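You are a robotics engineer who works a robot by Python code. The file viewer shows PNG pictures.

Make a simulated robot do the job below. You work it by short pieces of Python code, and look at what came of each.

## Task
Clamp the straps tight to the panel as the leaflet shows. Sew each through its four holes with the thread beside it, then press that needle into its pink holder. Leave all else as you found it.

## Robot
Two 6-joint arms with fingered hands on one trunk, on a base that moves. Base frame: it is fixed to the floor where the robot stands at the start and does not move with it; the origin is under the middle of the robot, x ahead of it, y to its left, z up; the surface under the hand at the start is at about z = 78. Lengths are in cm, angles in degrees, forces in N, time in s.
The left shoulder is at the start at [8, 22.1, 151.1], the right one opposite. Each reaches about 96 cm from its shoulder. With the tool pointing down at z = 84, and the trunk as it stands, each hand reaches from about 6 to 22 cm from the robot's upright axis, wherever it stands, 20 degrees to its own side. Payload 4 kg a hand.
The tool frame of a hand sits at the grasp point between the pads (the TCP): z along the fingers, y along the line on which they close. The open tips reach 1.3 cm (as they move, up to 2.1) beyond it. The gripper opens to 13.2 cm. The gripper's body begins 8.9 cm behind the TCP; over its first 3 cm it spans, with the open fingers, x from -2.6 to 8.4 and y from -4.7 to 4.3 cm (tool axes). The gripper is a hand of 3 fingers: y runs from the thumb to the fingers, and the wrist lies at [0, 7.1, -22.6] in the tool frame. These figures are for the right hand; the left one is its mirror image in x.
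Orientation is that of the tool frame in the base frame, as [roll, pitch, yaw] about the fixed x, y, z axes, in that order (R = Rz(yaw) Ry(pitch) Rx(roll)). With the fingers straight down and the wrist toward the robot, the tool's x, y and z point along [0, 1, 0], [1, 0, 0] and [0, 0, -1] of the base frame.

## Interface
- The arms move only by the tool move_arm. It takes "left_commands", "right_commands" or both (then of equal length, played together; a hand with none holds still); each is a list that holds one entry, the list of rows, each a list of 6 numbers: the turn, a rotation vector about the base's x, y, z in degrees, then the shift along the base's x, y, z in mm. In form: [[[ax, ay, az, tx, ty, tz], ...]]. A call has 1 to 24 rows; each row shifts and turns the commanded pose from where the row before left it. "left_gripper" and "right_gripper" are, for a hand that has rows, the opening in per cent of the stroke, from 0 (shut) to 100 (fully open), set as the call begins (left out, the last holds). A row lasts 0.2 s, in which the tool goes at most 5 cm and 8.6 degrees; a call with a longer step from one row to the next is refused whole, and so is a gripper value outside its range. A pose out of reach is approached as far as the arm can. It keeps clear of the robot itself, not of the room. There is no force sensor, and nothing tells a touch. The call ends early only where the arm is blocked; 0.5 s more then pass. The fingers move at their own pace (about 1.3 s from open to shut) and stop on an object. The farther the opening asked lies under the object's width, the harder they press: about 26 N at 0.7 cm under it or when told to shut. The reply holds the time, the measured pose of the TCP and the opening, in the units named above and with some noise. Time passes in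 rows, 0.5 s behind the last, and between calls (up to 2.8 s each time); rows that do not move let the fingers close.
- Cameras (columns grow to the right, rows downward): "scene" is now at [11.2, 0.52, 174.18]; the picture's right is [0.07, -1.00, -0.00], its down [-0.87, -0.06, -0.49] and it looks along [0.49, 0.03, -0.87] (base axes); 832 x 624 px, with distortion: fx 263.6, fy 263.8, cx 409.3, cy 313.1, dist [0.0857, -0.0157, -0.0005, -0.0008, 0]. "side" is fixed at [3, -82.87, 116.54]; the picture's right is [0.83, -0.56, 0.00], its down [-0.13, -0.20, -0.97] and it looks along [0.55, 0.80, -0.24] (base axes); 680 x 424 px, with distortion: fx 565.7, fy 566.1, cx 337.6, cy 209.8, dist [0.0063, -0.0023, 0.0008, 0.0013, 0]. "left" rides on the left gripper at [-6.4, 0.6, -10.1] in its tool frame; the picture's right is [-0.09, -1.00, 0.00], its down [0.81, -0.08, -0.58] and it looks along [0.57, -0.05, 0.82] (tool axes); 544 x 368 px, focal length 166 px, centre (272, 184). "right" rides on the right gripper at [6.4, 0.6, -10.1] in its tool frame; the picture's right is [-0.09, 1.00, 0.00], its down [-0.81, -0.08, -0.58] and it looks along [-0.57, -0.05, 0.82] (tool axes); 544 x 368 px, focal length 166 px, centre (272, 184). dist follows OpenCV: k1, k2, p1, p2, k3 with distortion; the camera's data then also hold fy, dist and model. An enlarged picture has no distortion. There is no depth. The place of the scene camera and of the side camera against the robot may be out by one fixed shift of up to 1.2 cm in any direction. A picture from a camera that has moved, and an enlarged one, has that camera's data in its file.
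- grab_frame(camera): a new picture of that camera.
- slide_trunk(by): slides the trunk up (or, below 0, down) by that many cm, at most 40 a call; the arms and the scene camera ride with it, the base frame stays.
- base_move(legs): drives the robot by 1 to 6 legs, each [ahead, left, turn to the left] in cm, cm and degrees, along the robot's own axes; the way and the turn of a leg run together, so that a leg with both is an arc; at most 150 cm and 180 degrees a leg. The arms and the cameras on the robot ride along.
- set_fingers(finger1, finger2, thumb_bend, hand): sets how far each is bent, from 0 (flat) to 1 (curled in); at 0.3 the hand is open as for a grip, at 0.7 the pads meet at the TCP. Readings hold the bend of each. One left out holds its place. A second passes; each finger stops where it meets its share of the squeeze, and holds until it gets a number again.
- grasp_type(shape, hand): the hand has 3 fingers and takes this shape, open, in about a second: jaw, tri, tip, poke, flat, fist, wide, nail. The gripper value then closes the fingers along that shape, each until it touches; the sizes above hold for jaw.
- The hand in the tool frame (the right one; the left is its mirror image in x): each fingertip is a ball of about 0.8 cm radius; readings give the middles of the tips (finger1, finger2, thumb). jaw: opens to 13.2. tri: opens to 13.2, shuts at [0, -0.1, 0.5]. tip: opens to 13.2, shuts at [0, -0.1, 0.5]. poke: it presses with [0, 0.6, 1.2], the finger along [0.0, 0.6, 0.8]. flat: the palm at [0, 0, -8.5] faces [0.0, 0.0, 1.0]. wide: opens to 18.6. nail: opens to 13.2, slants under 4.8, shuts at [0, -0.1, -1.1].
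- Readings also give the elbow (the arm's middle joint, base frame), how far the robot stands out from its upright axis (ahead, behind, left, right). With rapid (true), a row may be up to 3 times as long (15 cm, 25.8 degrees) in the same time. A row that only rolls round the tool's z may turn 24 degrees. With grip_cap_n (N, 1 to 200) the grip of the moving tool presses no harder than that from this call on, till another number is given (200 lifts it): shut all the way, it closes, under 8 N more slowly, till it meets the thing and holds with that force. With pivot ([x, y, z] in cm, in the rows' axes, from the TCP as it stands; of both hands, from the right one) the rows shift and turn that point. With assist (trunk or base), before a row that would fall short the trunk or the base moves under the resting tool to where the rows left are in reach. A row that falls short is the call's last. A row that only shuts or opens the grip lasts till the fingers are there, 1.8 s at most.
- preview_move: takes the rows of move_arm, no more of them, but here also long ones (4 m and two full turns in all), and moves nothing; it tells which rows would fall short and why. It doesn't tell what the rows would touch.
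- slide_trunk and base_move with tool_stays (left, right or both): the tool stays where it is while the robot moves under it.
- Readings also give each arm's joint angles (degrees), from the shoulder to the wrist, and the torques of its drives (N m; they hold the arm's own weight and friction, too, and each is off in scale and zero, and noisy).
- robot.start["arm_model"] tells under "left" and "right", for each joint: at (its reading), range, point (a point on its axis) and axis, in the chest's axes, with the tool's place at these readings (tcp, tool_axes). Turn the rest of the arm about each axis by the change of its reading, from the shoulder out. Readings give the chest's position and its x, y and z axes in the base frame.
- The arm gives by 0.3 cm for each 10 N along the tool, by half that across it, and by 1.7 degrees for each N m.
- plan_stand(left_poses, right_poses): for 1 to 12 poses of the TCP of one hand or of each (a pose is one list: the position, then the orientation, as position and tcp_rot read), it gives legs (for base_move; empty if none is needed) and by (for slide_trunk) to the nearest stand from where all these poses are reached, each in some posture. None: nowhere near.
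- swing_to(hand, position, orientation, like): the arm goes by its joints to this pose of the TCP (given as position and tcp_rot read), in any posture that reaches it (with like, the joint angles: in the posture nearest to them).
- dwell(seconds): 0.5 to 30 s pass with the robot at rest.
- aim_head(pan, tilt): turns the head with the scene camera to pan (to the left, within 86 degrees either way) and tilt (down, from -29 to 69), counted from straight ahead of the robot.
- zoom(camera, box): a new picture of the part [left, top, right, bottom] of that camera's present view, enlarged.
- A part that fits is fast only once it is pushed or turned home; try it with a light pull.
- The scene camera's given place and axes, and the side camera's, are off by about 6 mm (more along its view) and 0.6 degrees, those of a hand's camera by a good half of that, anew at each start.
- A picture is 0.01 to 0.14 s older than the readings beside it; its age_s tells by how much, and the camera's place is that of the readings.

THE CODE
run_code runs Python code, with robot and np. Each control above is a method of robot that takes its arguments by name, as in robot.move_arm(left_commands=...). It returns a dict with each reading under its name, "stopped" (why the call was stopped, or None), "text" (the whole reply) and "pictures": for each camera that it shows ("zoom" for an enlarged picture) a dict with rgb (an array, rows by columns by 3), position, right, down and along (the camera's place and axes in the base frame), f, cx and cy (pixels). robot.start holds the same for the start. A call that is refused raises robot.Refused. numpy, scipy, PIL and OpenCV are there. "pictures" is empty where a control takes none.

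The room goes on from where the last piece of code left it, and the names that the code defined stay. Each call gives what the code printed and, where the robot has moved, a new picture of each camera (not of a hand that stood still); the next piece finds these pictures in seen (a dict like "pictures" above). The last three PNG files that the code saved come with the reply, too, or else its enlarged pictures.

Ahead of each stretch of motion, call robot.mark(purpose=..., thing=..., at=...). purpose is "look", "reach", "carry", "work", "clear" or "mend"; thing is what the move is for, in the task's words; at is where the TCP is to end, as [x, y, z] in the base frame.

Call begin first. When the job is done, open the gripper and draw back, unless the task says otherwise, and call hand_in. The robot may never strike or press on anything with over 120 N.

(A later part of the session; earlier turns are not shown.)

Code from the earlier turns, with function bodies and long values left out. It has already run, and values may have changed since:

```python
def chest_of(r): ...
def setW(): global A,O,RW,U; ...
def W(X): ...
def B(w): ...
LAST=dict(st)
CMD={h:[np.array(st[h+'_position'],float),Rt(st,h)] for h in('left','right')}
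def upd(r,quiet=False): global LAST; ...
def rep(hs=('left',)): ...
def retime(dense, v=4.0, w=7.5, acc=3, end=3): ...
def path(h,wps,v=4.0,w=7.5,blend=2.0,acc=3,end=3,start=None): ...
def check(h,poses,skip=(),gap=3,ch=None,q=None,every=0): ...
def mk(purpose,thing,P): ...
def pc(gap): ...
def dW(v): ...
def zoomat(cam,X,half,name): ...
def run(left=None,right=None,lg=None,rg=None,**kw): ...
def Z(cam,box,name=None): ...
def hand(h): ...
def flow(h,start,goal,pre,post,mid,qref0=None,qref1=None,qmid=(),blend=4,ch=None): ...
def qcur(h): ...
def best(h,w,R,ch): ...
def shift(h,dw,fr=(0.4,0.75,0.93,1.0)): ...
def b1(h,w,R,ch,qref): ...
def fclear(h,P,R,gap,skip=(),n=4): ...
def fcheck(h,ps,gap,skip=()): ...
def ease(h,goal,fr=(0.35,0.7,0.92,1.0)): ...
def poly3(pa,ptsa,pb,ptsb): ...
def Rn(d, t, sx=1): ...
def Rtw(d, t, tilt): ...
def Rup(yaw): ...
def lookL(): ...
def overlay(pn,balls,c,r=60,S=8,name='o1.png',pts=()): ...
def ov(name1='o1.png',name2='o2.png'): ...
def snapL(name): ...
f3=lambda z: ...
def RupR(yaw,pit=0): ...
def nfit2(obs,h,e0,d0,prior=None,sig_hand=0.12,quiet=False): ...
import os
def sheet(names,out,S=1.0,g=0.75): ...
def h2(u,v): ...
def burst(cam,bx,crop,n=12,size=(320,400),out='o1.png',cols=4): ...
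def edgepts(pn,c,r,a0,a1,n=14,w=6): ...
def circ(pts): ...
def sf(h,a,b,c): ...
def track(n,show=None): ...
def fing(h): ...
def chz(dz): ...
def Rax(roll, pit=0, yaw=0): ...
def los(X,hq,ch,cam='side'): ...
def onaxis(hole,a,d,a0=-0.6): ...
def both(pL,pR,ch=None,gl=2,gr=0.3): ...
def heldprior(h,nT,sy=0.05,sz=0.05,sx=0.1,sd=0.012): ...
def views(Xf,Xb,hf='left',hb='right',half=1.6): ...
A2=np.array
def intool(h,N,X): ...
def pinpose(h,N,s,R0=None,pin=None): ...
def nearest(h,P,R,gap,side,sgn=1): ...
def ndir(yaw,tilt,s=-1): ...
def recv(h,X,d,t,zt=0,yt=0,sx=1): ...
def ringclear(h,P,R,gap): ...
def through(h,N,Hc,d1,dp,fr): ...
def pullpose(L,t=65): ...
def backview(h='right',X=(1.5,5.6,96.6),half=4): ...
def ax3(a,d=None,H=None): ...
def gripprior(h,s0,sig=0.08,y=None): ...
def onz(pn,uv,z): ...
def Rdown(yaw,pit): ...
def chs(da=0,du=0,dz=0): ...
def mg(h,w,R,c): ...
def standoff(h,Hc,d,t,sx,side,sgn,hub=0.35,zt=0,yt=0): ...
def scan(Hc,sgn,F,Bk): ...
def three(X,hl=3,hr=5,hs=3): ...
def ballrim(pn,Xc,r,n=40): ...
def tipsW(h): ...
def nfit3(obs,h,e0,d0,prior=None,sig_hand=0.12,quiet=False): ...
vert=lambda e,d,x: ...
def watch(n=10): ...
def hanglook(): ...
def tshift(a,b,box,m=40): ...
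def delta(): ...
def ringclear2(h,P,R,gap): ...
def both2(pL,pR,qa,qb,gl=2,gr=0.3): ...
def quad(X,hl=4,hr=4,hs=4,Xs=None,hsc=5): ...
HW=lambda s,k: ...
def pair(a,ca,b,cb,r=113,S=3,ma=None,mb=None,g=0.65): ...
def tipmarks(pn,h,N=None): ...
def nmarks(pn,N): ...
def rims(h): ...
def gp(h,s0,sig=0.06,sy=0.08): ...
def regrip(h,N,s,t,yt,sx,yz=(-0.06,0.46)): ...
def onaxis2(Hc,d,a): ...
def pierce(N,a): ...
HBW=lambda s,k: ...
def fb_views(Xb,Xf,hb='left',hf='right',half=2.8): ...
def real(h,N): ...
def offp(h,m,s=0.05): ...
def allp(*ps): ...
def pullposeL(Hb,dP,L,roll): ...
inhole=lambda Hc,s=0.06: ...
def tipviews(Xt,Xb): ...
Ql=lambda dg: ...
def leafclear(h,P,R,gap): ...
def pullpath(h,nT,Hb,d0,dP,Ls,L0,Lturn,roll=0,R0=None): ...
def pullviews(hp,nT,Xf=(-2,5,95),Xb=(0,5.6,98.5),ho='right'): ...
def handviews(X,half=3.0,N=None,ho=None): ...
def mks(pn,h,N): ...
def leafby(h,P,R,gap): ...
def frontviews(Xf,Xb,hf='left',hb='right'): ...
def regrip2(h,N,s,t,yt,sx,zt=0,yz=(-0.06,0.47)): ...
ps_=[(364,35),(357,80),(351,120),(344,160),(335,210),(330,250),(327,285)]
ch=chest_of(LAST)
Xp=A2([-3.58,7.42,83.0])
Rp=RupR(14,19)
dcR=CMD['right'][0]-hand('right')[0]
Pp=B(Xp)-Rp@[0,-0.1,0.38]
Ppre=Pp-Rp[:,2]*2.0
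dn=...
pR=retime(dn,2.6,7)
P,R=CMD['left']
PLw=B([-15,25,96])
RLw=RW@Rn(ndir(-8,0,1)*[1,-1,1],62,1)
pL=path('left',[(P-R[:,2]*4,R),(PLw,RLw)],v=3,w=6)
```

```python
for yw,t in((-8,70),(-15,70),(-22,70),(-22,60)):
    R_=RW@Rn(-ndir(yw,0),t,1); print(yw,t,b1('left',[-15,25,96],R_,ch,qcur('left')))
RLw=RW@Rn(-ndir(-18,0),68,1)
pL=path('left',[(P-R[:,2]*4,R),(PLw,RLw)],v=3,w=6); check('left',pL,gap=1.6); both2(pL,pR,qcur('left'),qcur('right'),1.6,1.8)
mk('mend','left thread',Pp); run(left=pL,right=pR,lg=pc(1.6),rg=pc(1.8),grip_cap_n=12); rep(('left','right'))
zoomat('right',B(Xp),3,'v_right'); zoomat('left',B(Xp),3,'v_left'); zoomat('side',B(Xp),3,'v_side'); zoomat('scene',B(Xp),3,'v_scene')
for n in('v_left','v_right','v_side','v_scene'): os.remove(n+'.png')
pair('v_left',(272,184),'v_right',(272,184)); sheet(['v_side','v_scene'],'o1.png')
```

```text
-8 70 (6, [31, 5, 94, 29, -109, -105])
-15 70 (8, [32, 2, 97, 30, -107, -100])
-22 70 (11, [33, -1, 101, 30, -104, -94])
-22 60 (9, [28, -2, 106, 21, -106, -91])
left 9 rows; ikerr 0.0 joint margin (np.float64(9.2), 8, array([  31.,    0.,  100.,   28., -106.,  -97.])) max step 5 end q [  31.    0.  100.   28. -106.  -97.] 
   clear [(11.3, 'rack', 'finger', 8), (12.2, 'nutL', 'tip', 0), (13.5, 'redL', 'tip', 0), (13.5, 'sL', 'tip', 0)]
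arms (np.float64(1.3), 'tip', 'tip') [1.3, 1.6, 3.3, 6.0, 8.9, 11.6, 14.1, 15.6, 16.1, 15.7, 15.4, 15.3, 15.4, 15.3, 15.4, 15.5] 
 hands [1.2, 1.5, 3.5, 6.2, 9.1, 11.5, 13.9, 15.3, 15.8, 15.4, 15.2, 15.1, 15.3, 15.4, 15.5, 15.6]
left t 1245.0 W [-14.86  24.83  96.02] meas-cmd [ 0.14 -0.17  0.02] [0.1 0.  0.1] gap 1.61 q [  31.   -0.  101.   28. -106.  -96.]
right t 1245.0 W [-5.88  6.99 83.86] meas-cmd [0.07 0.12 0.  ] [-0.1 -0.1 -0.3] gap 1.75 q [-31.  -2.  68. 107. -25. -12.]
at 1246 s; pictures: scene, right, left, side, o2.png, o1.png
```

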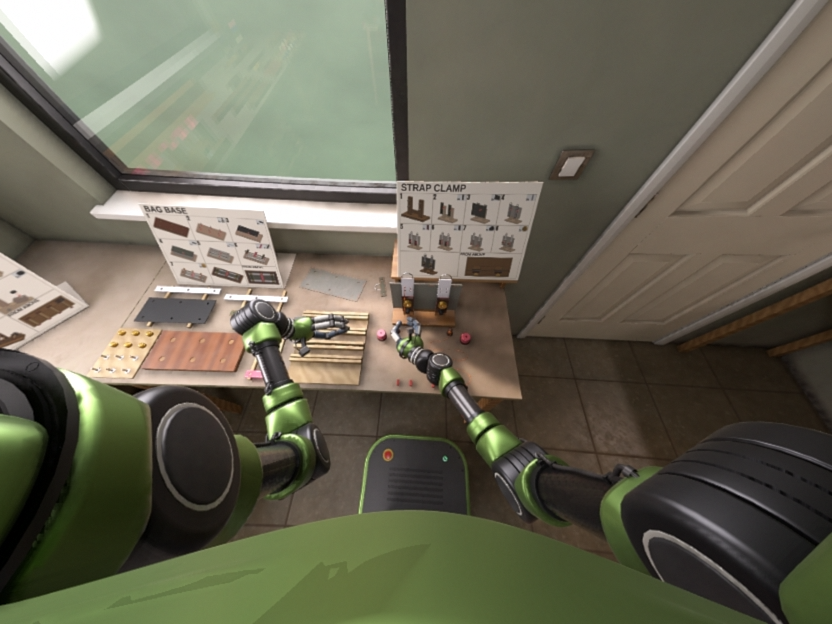

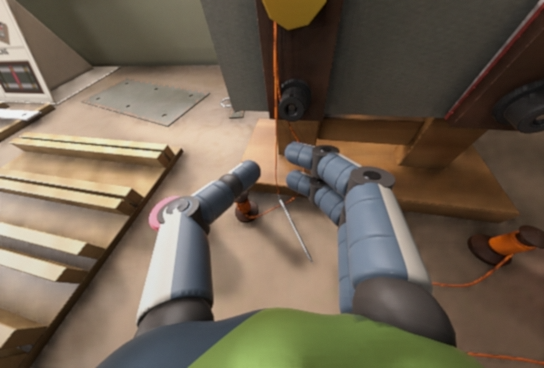

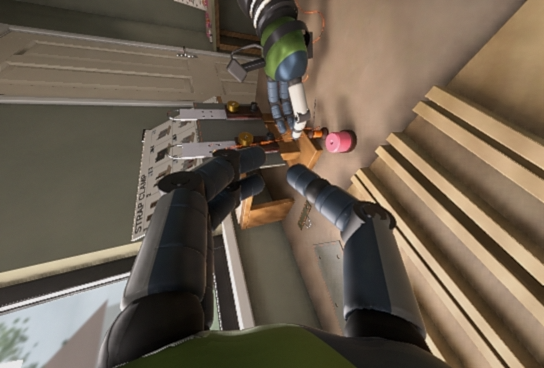

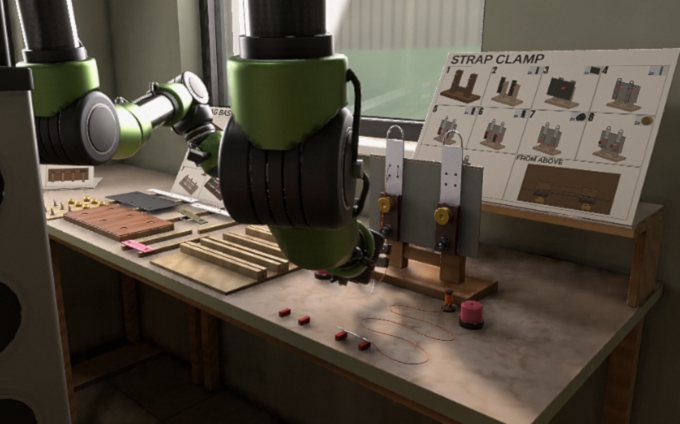

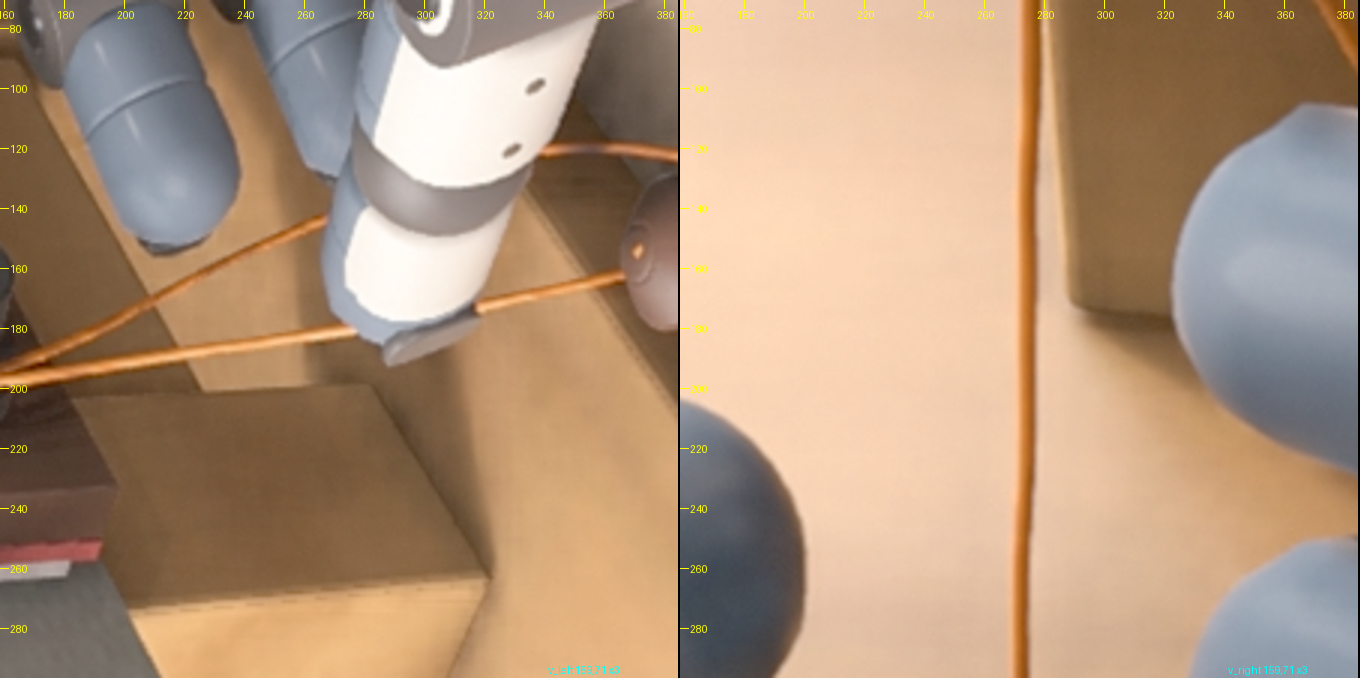

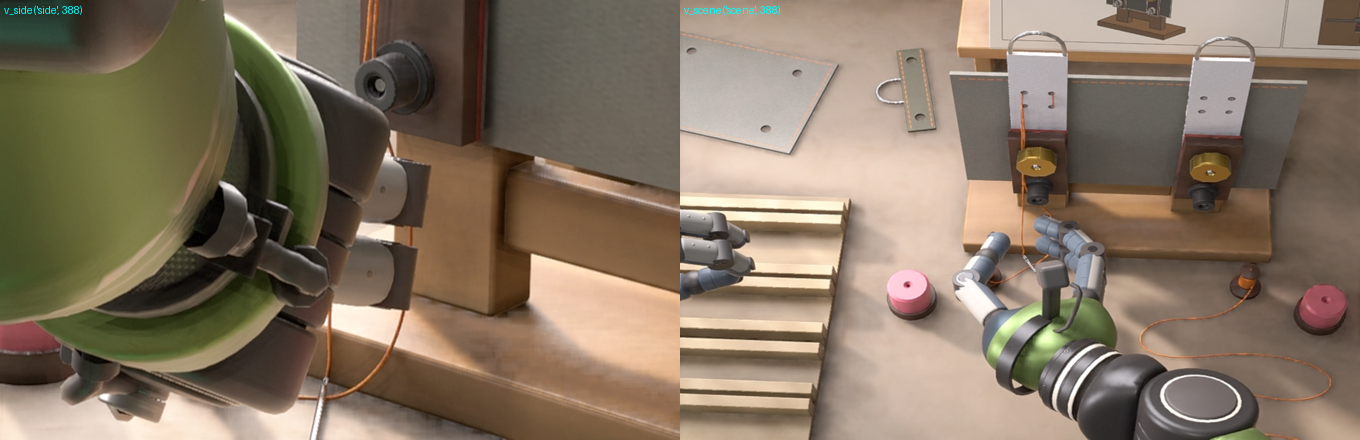

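```python
T2=poly3('v_left',[(180,194),(220,187.5),(265,181.3),(330,170.5),(360,163.5)],'v_right',[(275.3,20),(275.3,75),(274,150),(274.3,210),(272,260),(272,295),(272,360)])
P,R=hand('right'); print([(R.T@(B(t)-P)).round(2).tolist() for t in T2])
zc=83.0; Xp=A2([np.interp(zc,T2[::-1,2],T2[::-1,k]) for k in range(3)]); print(Xp)
dcR=CMD['right'][0]-hand('right')[0]; Rp=RupR(14,15); Pp=B(Xp)-Rp@[0,-0.1,0.36]; print(fclear('right',Pp,Rp,1.8,n=5),[(Rp.T@(B(t)-Pp)).round(2).tolist() for t in T2])
```

```text
(180, 194) [-3.17  7.2  86.33] 0.39
(220, 187.5) [-3.42  7.27 84.91] 0.0
(265, 181.3) [-3.65  7.35 83.28] 0.0
(330, 170.5) [-4.08  7.47 80.88] 0.0
(360, 163.5) [-4.35  7.49 79.76] 0.01
[[3.27, 0.41, 1.79], [1.86, 0.28, 2.04], [0.25, 0.15, 2.37], [-2.15, -0.07, 2.78], [-3.28, -0.16, 2.9]]
[-3.7   7.36 83.  ]
[(0.8, 'redL', 'hub'), (0.8, 'spoolL', 'thumb'), (1.3, 'flL', 'fing'), (1.3, 'standbase', 'hub'), (1.5, 'capL', 'hub')] [[3.34, 0.18, -0.04], [1.91, 0.06, 0.11], [0.28, -0.08, 0.33], [-2.14, -0.29, 0.58], [-3.28, -0.38, 0.62]]
at 1246 s; pictures: none, as the robot has not moved
```

```python
Rp=RupR(14,12); Pp=B(Xp+[0,0,0.1])-Rp@[0,-0.08,0.38]; print(fclear('right',Pp,Rp,1.8,n=3))
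run(right=ease('right',(Pp+dcR,Rp))); run(right=[tuple(CMD['right'])],rg=0,grip_cap_n=12); fing('right'); rep(('right',))
zoomat('right',B(Xp),4,'v_right'); zoomat('left',B(Xp),3,'v_left'); os.remove('v_left.png'); os.remove('v_right.png'); pair('v_left',(272,184),'v_right',(272,184))
```

```text
[(0.8, 'redL', 'fing'), (0.8, 'spoolL', 'thumb'), (1.2, 'flL', 'fing')]
right t 1251.6 [[1.21, 0.71, 0.62], [-1.29, 0.62, 0.63], [-0.07, -0.93, 0.4]] D 1.60
right t 1251.6 W [-3.82  7.19 83.06] meas-cmd [ 0.23  0.07 -0.17] [ 0.1  0.2 -0.2] gap 0.0 q [-30.   4.  55. 127. -32. -38.]
at 1252 s; pictures: scene, right, side, o2.png
```

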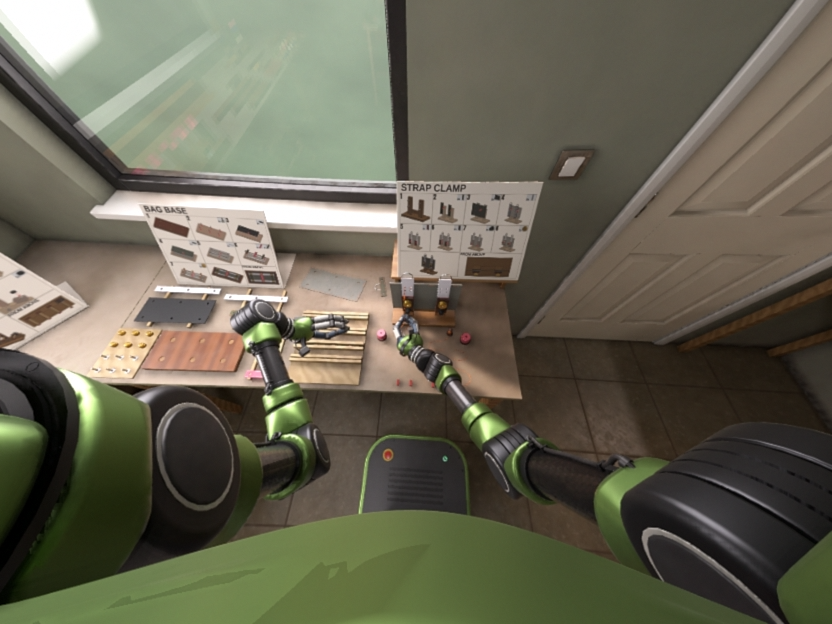

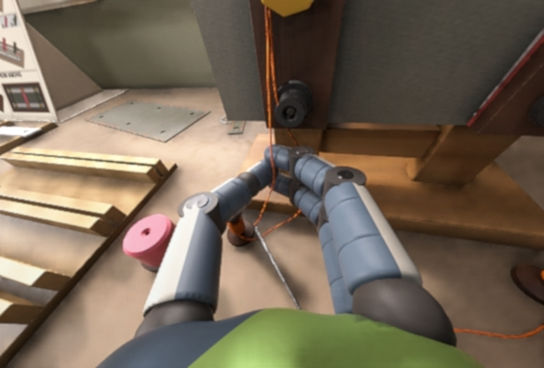

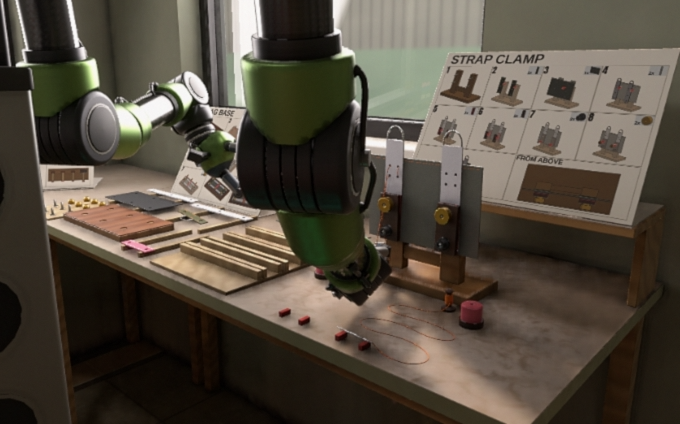

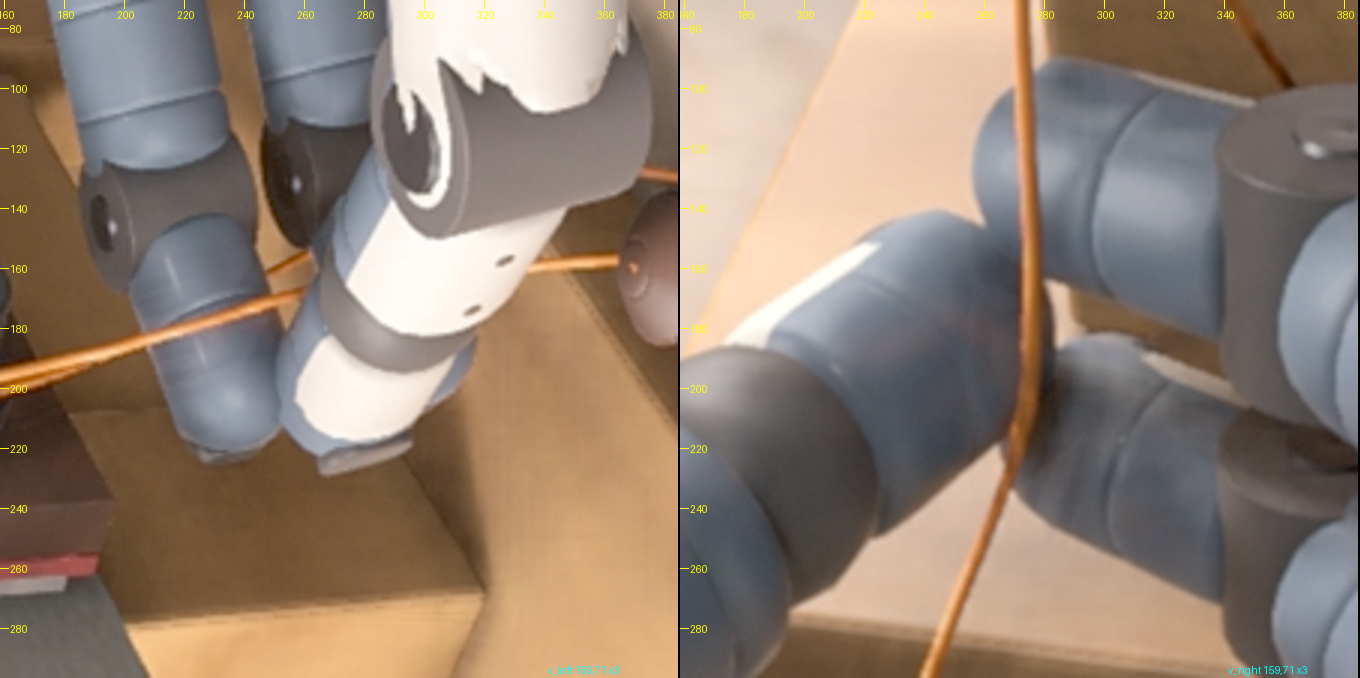

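```python
P,R=CMD['right']; run(right=[(P,R),(P-R[:,2]*0.3,R),(P-R[:,2]*0.45,R)],rg=pc(1.6)); upd(robot.dwell(seconds=1)); fing('right')
zoomat('right',B(Xp),4,'v_right'); zoomat('left',B(Xp),3,'v_left'); os.remove('v_left.png'); os.remove('v_right.png'); pair('v_left',(272,184),'v_right',(272,184),ma=tipmarks('v_left','right'))
```

```text
right t 1257.9 [[1.17, 1.57, 0.48], [-1.17, 1.5, 0.58], [0.01, -1.76, 0.37]] D 3.29
at 1258 s; pictures: scene, right, side, o2.png
```

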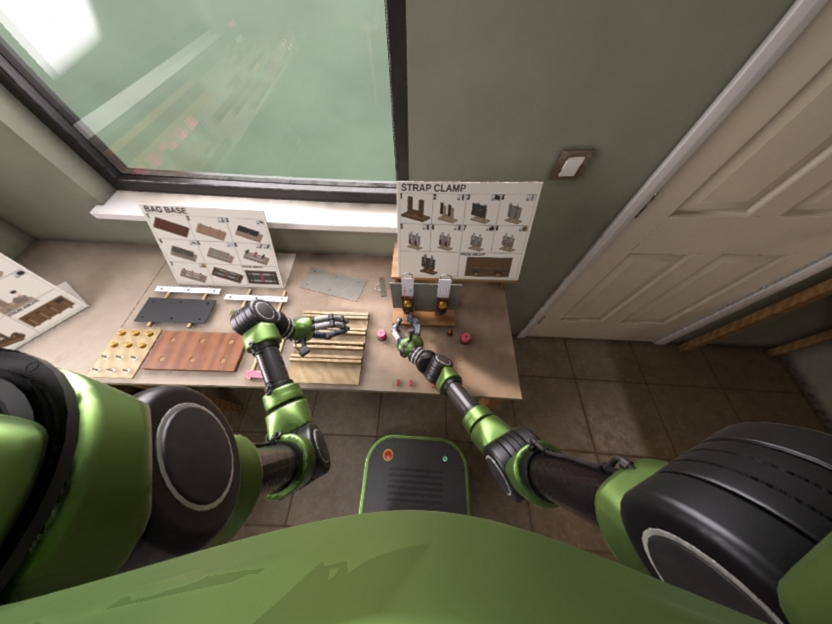

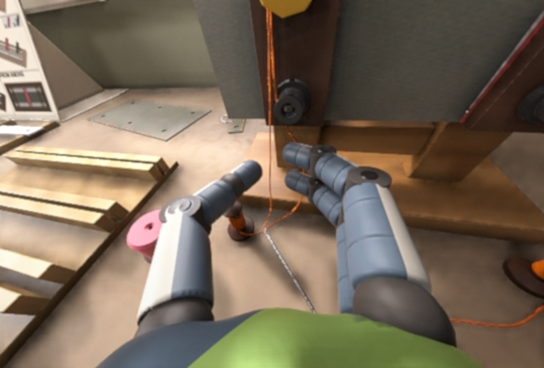

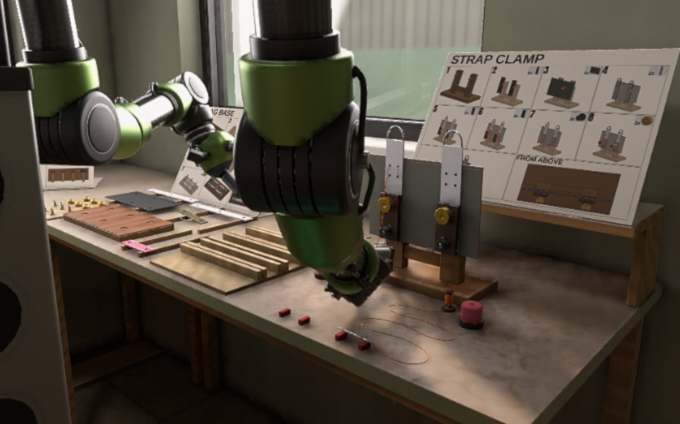

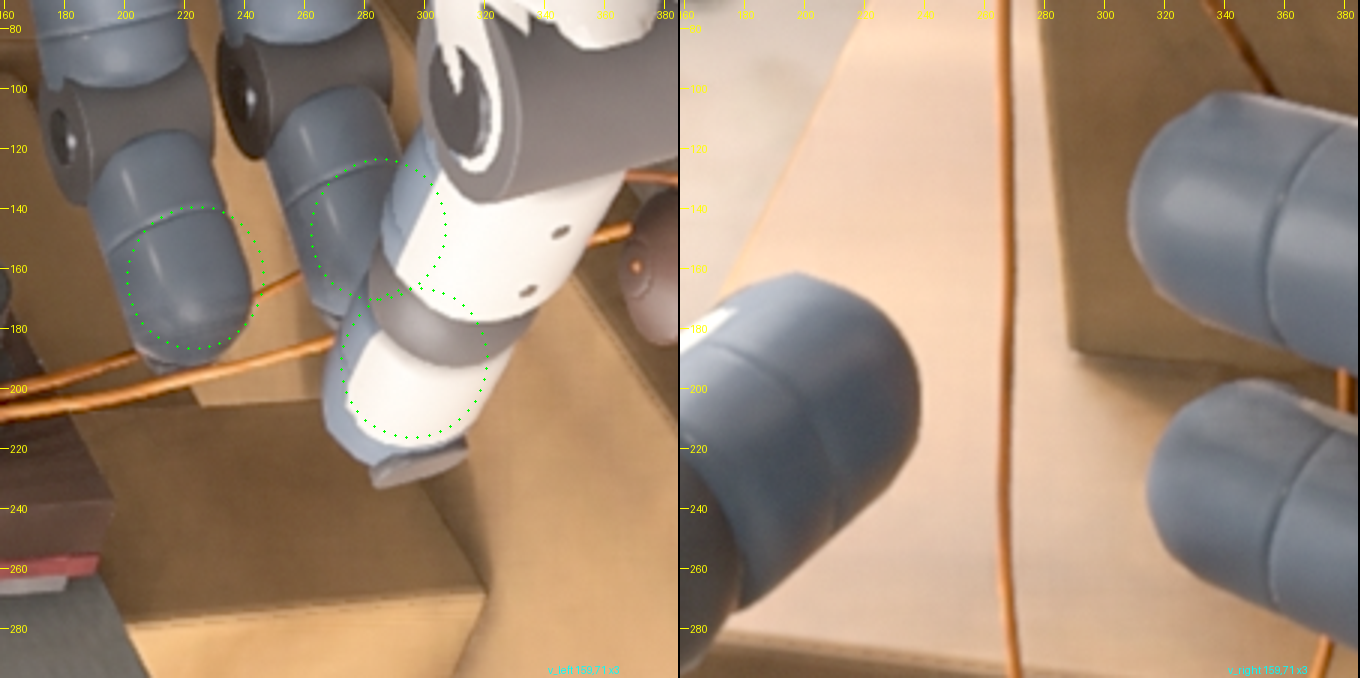

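```python
fc,fb,th=rims('right'); P,R=hand('right')
obs=[('v_left','on',(240,192),1),('v_left','on',(268,184.7),1),('v_left','on',(362,148),3),('v_right','on',(267.5,140),1),('v_right','on',(267,200),1),('v_right','on',(266.7,240),1)]
obs+=[('v_left',fc,p,1.2) for p in((206,182),(222,190),(237,182),(241.5,170))]+[('v_left',th,p,1.5) for p in((266.3,203),(271,216))]+[('v_left',fb,p,1.5) for p in((263,168),(270,177))]
N=nfit3(obs,['right'],P+R@[3.5,-0.1,0.4],-R[:,0],lambda e,d,x:[((R.T@(e-P))[0]-3.5)/0.05],sig_hand=0.2)
```

```text
eye [-2.64  7.31 86.21] tip [-5.23  7.42 79.49] dir [-0.359, 0.015, -0.933] 
  offs L [-0.14  0.04 -0.02] R [ 0.13 -0.04  0.02] side [0. 0. 0.] scene [0. 0. 0.] 
  res [-1.   1.3 -0.9 -0.   0.  -0.  -2.5 -0.6 -0.1 -0.4 -0.3  0.9  0.5  2.5 -0. ]
   right tool: s at thumb 3.51 (from tip 3.69) y,z there [-0.26  0.52] dir [-0.985, -0.1, -0.139] sd [0.16 0.02 0.05]
at 1258 s; pictures: none, as the robot has not moved
```

```python
Xt=N['e']+3.5*N['d']; Pr,Rr=real('right',N); Rp=RupR(14,18); Pg=Xt-Rp@[0,-0.08,0.46]+(CMD['right'][0]-Pr)
run(right=ease('right',(Pg,Rp),(0.4,0.8,1.0))); rep(('right',))
zoomat('right',B(Xp),4,'v_right'); zoomat('left',B(Xp),3,'v_left'); os.remove('v_left.png'); os.remove('v_right.png'); pair('v_left',(272,184),'v_right',(272,184),ma=tipmarks('v_left','right',N))
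```

```text
right t 1262.6 W [-4.33  7.29 83.25] meas-cmd [ 0.12  0.08 -0.11] [-0.1 -0.  -0.1] gap 1.51 q [-30.   2.  63. 111. -27. -18.]
at 1263 s; pictures: scene, right, side, o2.png
```

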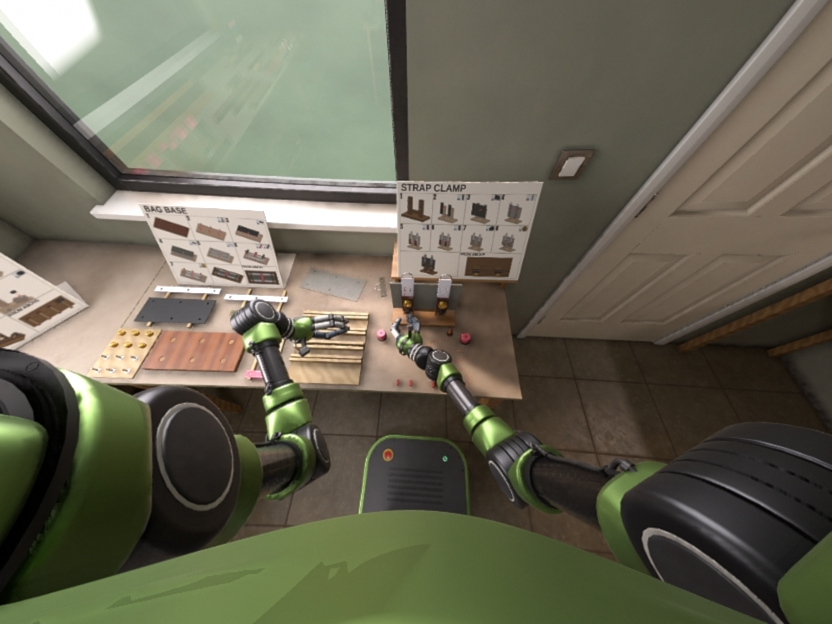

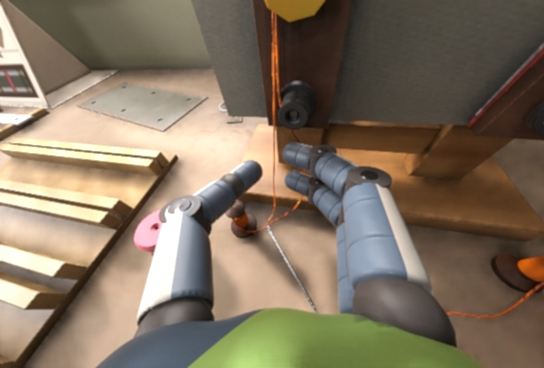

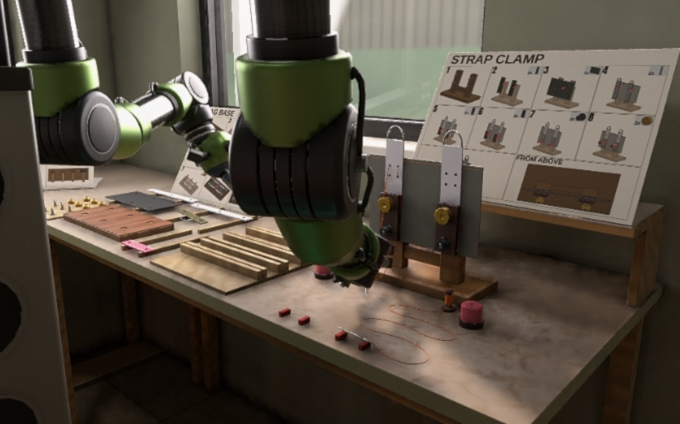

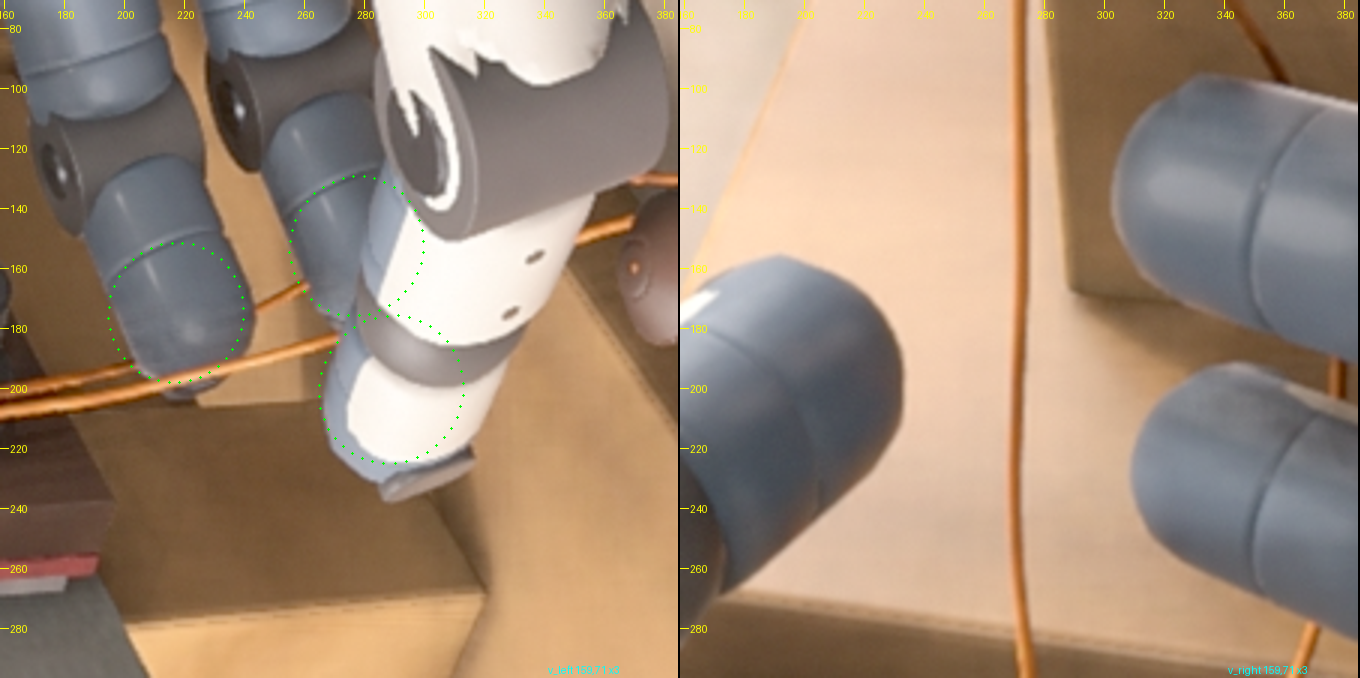

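```python
fc,fb,th=rims('right'); P,R=hand('right')
obs=[('v_left','on',(240,191.7),1),('v_left','on',(268,184.7),1),('v_left','on',(360,147.5),3),('v_right','on',(272,140),1),('v_right','on',(270.7,200),1),('v_right','on',(270.3,240),1)]
obs+=[('v_left',fc,p,1.2) for p in((201,188),(209,197),(235,194),(243,176))]+[('v_left',th,p,1.5) for p in((266,208),(271,221))]+[('v_left',fb,p,1.5) for p in((261,165),(268,175))]
N=nfit3(obs,['right'],P+R@[3.5,-0.1,0.4],-R[:,0],lambda e,d,x:[((R.T@(e-P))[0]-3.5)/0.05],sig_hand=0.2)
zt_=(N['eT']+3.5*N['dT'])[2]
if 0.38<zt_<0.54:
    run(right=[tuple(CMD['right'])]*2,rg=0,grip_cap_n=12); fing('right')
    zoomat('right',B(Xp),4,'v_right'); zoomat('left',B(Xp),3,'v_left'); os.remove('v_left.png'); os.remove('v_right.png'); pair('v_left',(272,184),'v_right',(272,184))
```

```text
eye [-2.68  7.32 86.35] tip [-5.29  7.41 79.64] dir [-0.362, 0.012, -0.932] 
  offs L [-0.1  -0.06 -0.01] R [0.1  0.06 0.01] side [0. 0. 0.] scene [0. 0. 0.] 
  res [-1.2  1.5 -1.  -0.1  0.2 -0.1 -0.4 -0.1 -0.1  0.   0.1  0.5 -0.3  0.5 -0. ]
   right tool: s at thumb 3.48 (from tip 3.72) y,z there [-0.05  0.4 ] dir [-0.994, -0.1, -0.044] sd [0.16 0.02 0.05]
right t 1267.4 [[1.19, 0.22, 0.43], [-1.2, 0.21, 0.49], [0.04, -0.41, 0.28]] D 0.62
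at 1268 s; pictures: scene, right, side, o2.png
```

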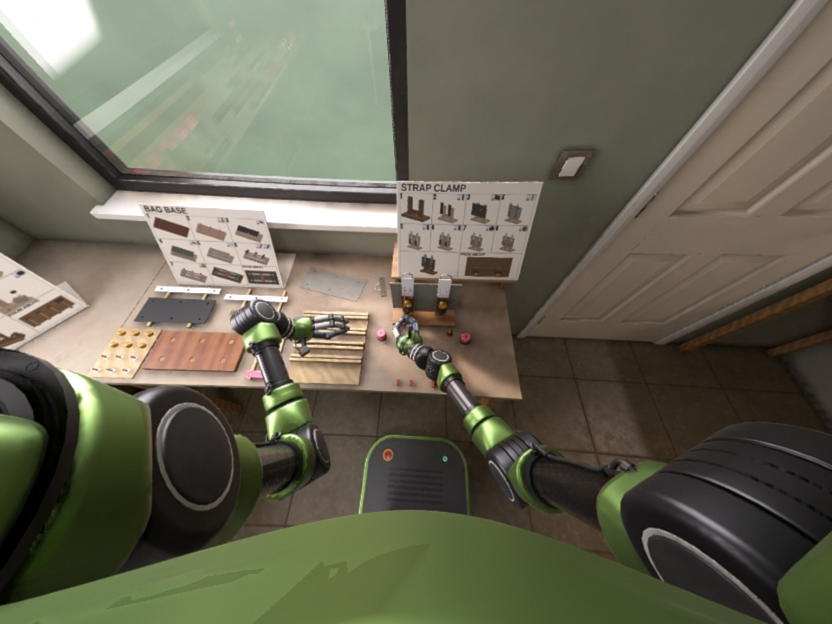

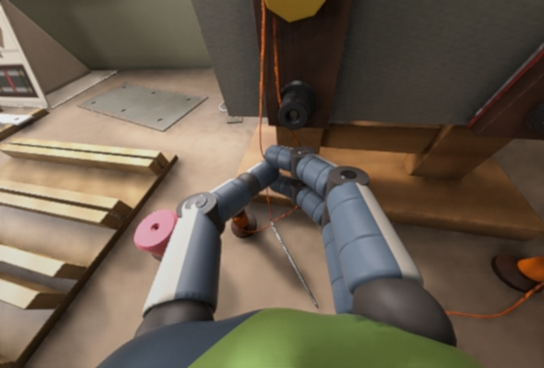

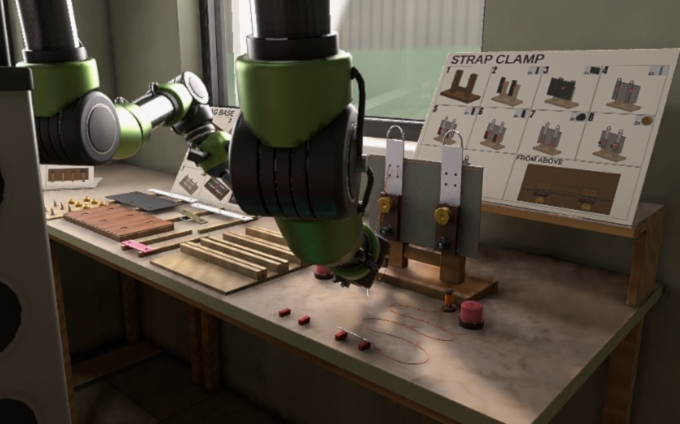

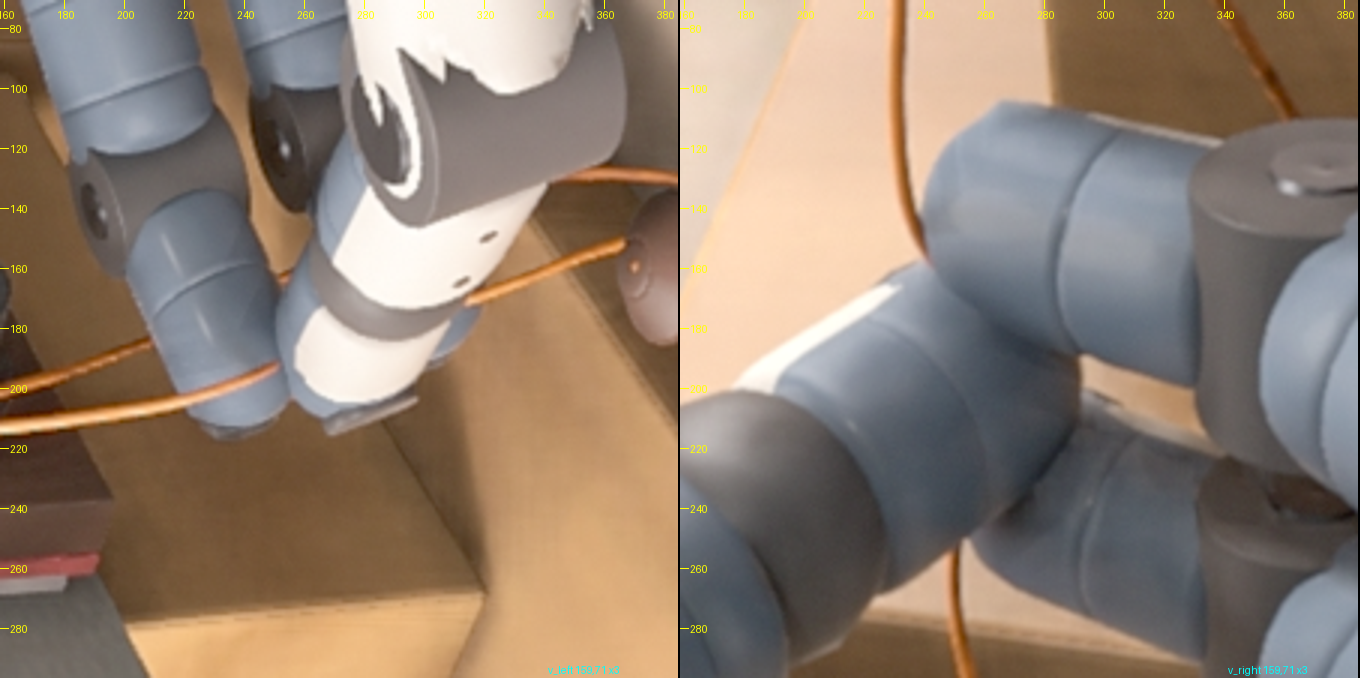

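```python
Hf=A2([-1.0,6.8,97.45]); P0,R0=CMD['right']; dcR=P0-hand('right')[0]; X0=W(hand('right')[0]+R0@[0,-0.08,0.4]); print(X0,np.linalg.norm(X0-Hf))
def thp(X,pitch,yaw,t):
    dx=A2([np.sin(np.radians(pitch))*np.cos(np.radians(yaw)),np.sin(np.radians(pitch))*np.sin(np.radians(yaw)),np.cos(np.radians(pitch))])
    R=RW@Rn(dx,t,1); return B(X)-R@[0,-0.08,0.4]+dcR,R
dP=ndir(9,-6)
wp=[thp(Hf+14.9*ndir(8,-60),32,5,-8),thp(Hf+15.3*ndir(10,-40),48,-3,-20),thp(Hf+17*ndir(10,-20),66,-8,-32),thp(Hf+21*ndir(9,-9),76,-9,-40),thp(Hf+25.3*dP,80,-9,-42)]
pR=path('right',wp,v=1.3,w=5,blend=2,acc=4,end=8); check('right',pR,gap=0,every=3); fcheck('right',pR,-0.5); both2([tuple(CMD['left'])],pR,qcur('left'),qcur('right'),1.6,0)
```

```text
[-4.06  7.33 83.11] 14.678313162437197
   0 [-4.7  7.2 83.5] [-30.   1.  64. 109. -27. -15.] [(1.1, 'capL', 'tip'), (1.1, 'spoolL', 'tip')]
   3 [-7.4  7.6 84.4] [-32.  -4.  76.  83. -24.  20.] [(1.8, 'spoolL', 'tip'), (2.2, 'capL', 'tip')]
   6 [-10.6   8.2  86.3] [-32.  -7.  88.  63. -31.  53.] [(4.0, 'spoolL', 'tip'), (4.8, 'capL', 'tip')]
   9 [-13.5   8.8  88.7] [-31.  -9.  96.  60. -40.  69.] [(7.7, 'holdL', 'tip'), (7.7, 'spoolL', 'tip')]
   12 [-16.2   9.2  91.3] [-28. -11. 102.  65. -49.  80.] [(10.5, 'nutL', 'tip'), (10.7, 'holdL', 'tip')]
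   15 [-19.4   9.6  93.3] [-26. -13. 106.  71. -53.  85.] [(13.3, 'table', 'tip'), (13.4, 'holdL', 'tip')]
   18 [-22.7  10.   94.7] [-26. -16. 109.  76. -54.  88.] [(14.7, 'table', 'tip'), (15.8, 'sL', 'cam')]
   21 [-25.   10.3  95. ] [-28. -19. 111.  77. -52.  89.] [(15.1, 'table', 'tip'), (17.0, 'rack', 'tip')]
   24 [-26.   10.5  95.2] [-29. -20. 112.  78. -52.  90.] [(15.2, 'table', 'tip'), (17.2, 'rack', 'tip')]
right 25 rows; ikerr 0.0 joint margin (np.float64(34.9), 24, array([-29., -20., 112.,  78., -52.,  90.])) max step 16 end q [-29. -20. 112.  78. -52.  90.] 
   clear [(1.1, 'capL', 'tip', 0), (1.1, 'spoolL', 'tip', 0), (1.2, 'flL', 'tip', 0), (6.2, 'holdL', 'tip', 7)]
  fine right [(0.9, 'capL', 'hub', 0), (1.0, 'flL', 'hub', 0), (1.2, 'spoolL', 'thumb', 0), (1.3, 'redL', 'fing', 0), (1.7, 'standbase', 'fing', 0)]
arms (np.float64(10.5), 'tip', 'finger') [15.9, 15.5, 14.9, 14.2, 13.5, 12.9, 12.3, 11.6, 11.1, 10.7, 10.5, 10.5, 10.7, 11.0, 11.3, 11.6, 11.9, 12.3, 12.7, 13.1, 13.4, 13.7, 14.0, 14.1, 14.2] 
 hands [15.9, 15.5, 15.0, 14.4, 13.9, 13.3, 12.6, 11.9, 11.3, 10.8, 10.6, 10.5, 10.6, 10.8, 11.2, 11.7, 12.1, 12.4, 12.8, 13.1, 13.4, 13.7, 13.9, 14.1, 14.2]
at 1268 s; pictures: none, as the robot has not moved
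```

```python
mk('work','left thread',pR[-1][0]); run(right=pR); fing('right'); rep(('right',))
zoomat('right',B([-4,6.8,96]),7,'v_right'); zoomat('left',B([-12,8,92]),14,'v_left'); zoomat('side',B([-10,8,88]),14,'v_side'); zoomat('scene',B([-4,6,93]),6,'v_scene')
for n in('v_left','v_right','v_side','v_scene'): os.remove(n+'.png')
sheet(['v_left','v_right','v_side','v_scene'],'o1.png')
```

```text
right t 1274.6 [[1.19, 0.22, 0.43], [-1.2, 0.21, 0.49], [-0.02, -0.39, 0.27]] D 0.60
right t 1274.6 W [-25.85  10.57  95.15] meas-cmd [ 0.12  0.12 -0.02] [-0.2  0.1 -0.1] gap 0.0 q [-30. -20. 113.  77. -51.  90.]
Traceback (most recent call last):
  File "code614", line 2, in <module>
    zoomat('right',B([-4,6.8,96]),7,'v_right'); zoomat('left',B([-12,8,92]),14,'v_left'); zoomat('side',B([-10,8,88]),14,'v_side'); zoomat('scene',B([-4,6,93]),6,'v_scene')
    ~~~~~~^^^^^^^^^^^^^^^^^^^^^^^^^^^^^^^^^^^^
  File "code31", line 16, in zoomat
    return Z(cam,[max(0,x0),max(0,y0),min(Wd,x1),min(H,y1)],name)
  File "code62", line 14, in Z
    r=robot.zoom(camera=cam,box=[float(b) for b in box])
Refused: -1996.566954700155 is not a number from 0 to 368
at 1275 s; pictures: scene, right, side
```

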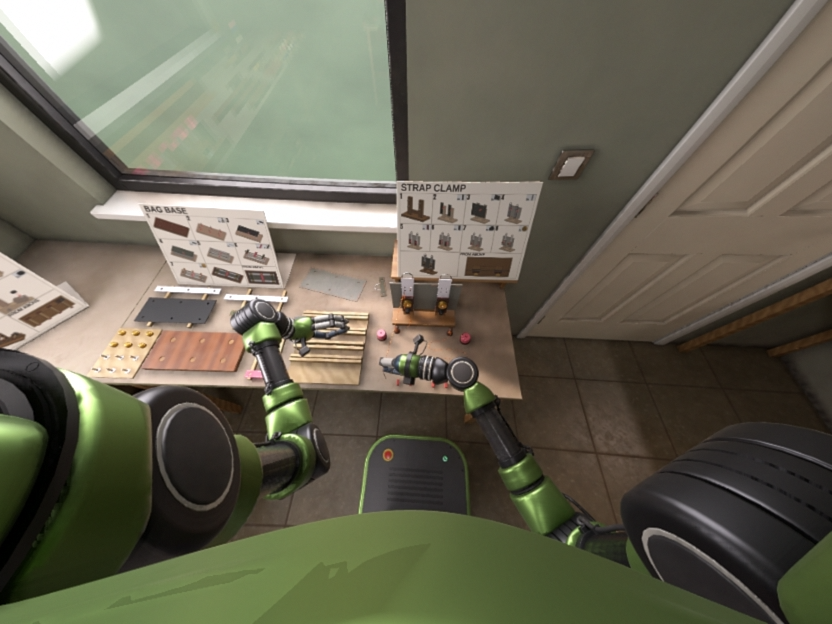

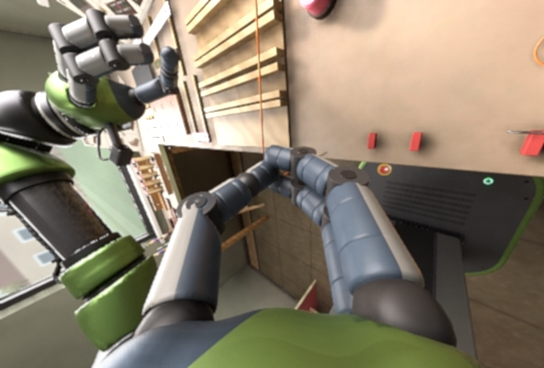

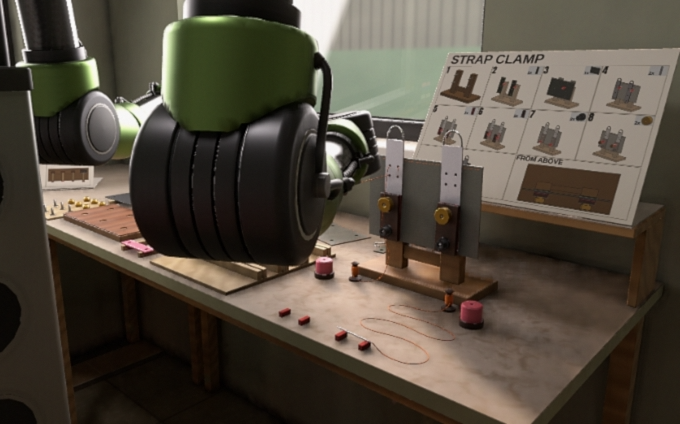

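```python
Z('left',[0,0,544,368],'v_left'); zoomat('left',B([-2,6.5,96]),5,'v_right'); zoomat('side',B([-4,7,92]),10,'v_side'); zoomat('scene',B([-6,7,95]),8,'v_scene')
for n in('v_left','v_right','v_side','v_scene'): os.remove(n+'.png')
sheet(['v_left','v_right','v_side','v_scene'],'o1.png')
```

```text
at 1275 s; pictures: o1.png
```

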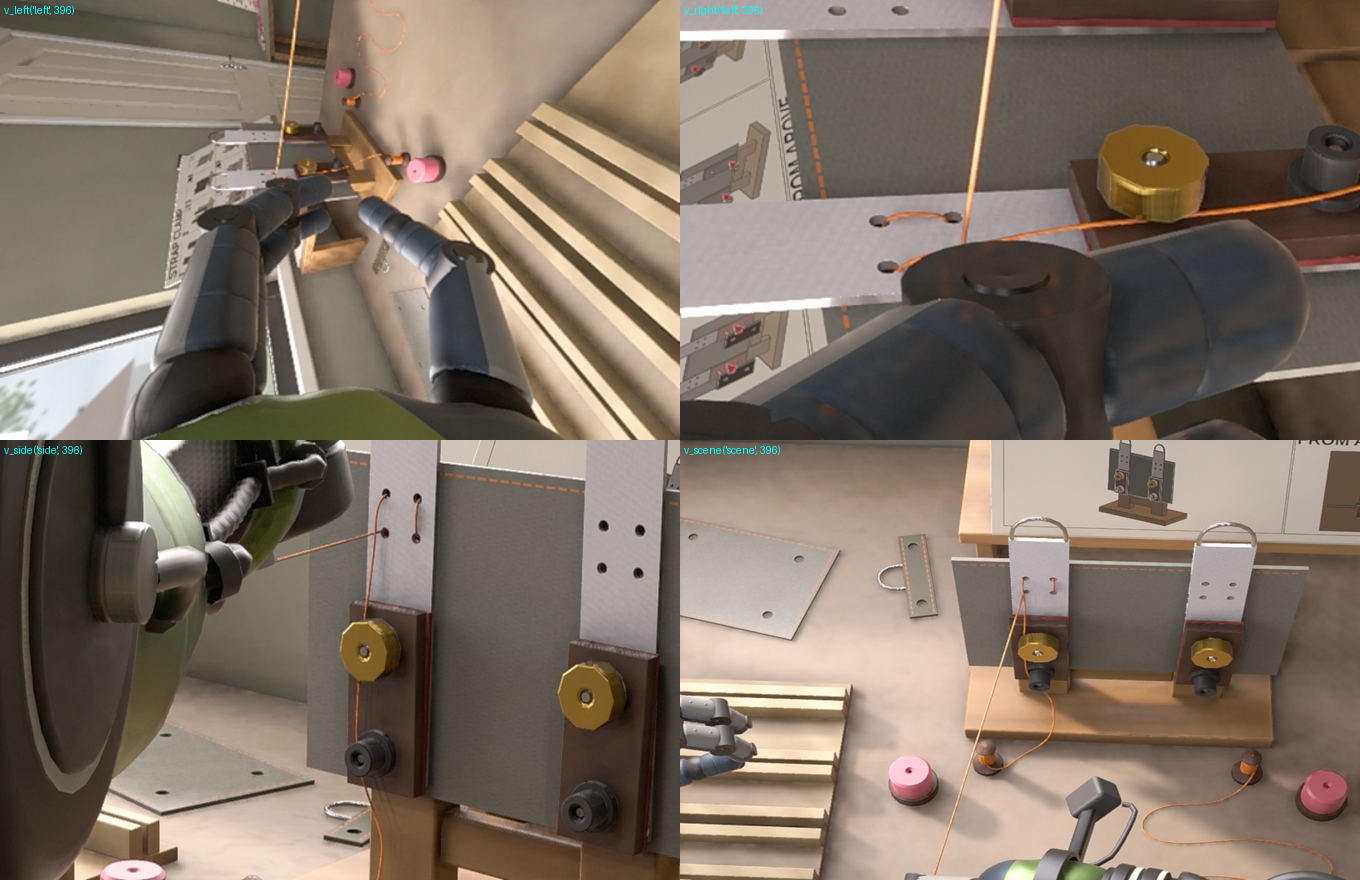

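```python
zoomat('side',B([-1.2,5.8,98]),2,'s0'); os.remove('s0.png')
run(right=shift('right',dP*1.5,(0.2,0.45,0.7,0.9,1.0))); rep(('right',))
zoomat('side',B([-1.2,5.8,98]),2,'v_side'); os.remove('v_side.png'); pair('s0',(340,212),'v_side',(340,212),r=85,S=4)
```

```text
right t 1276.6 W [-27.23  10.72  94.97] meas-cmd [ 0.22  0.03 -0.05] [-0.3  0.  -0.1] gap 0.0 q [-32. -22. 113.  77. -49.  90.]
at 1277 s; pictures: scene, right, side, o2.png
```

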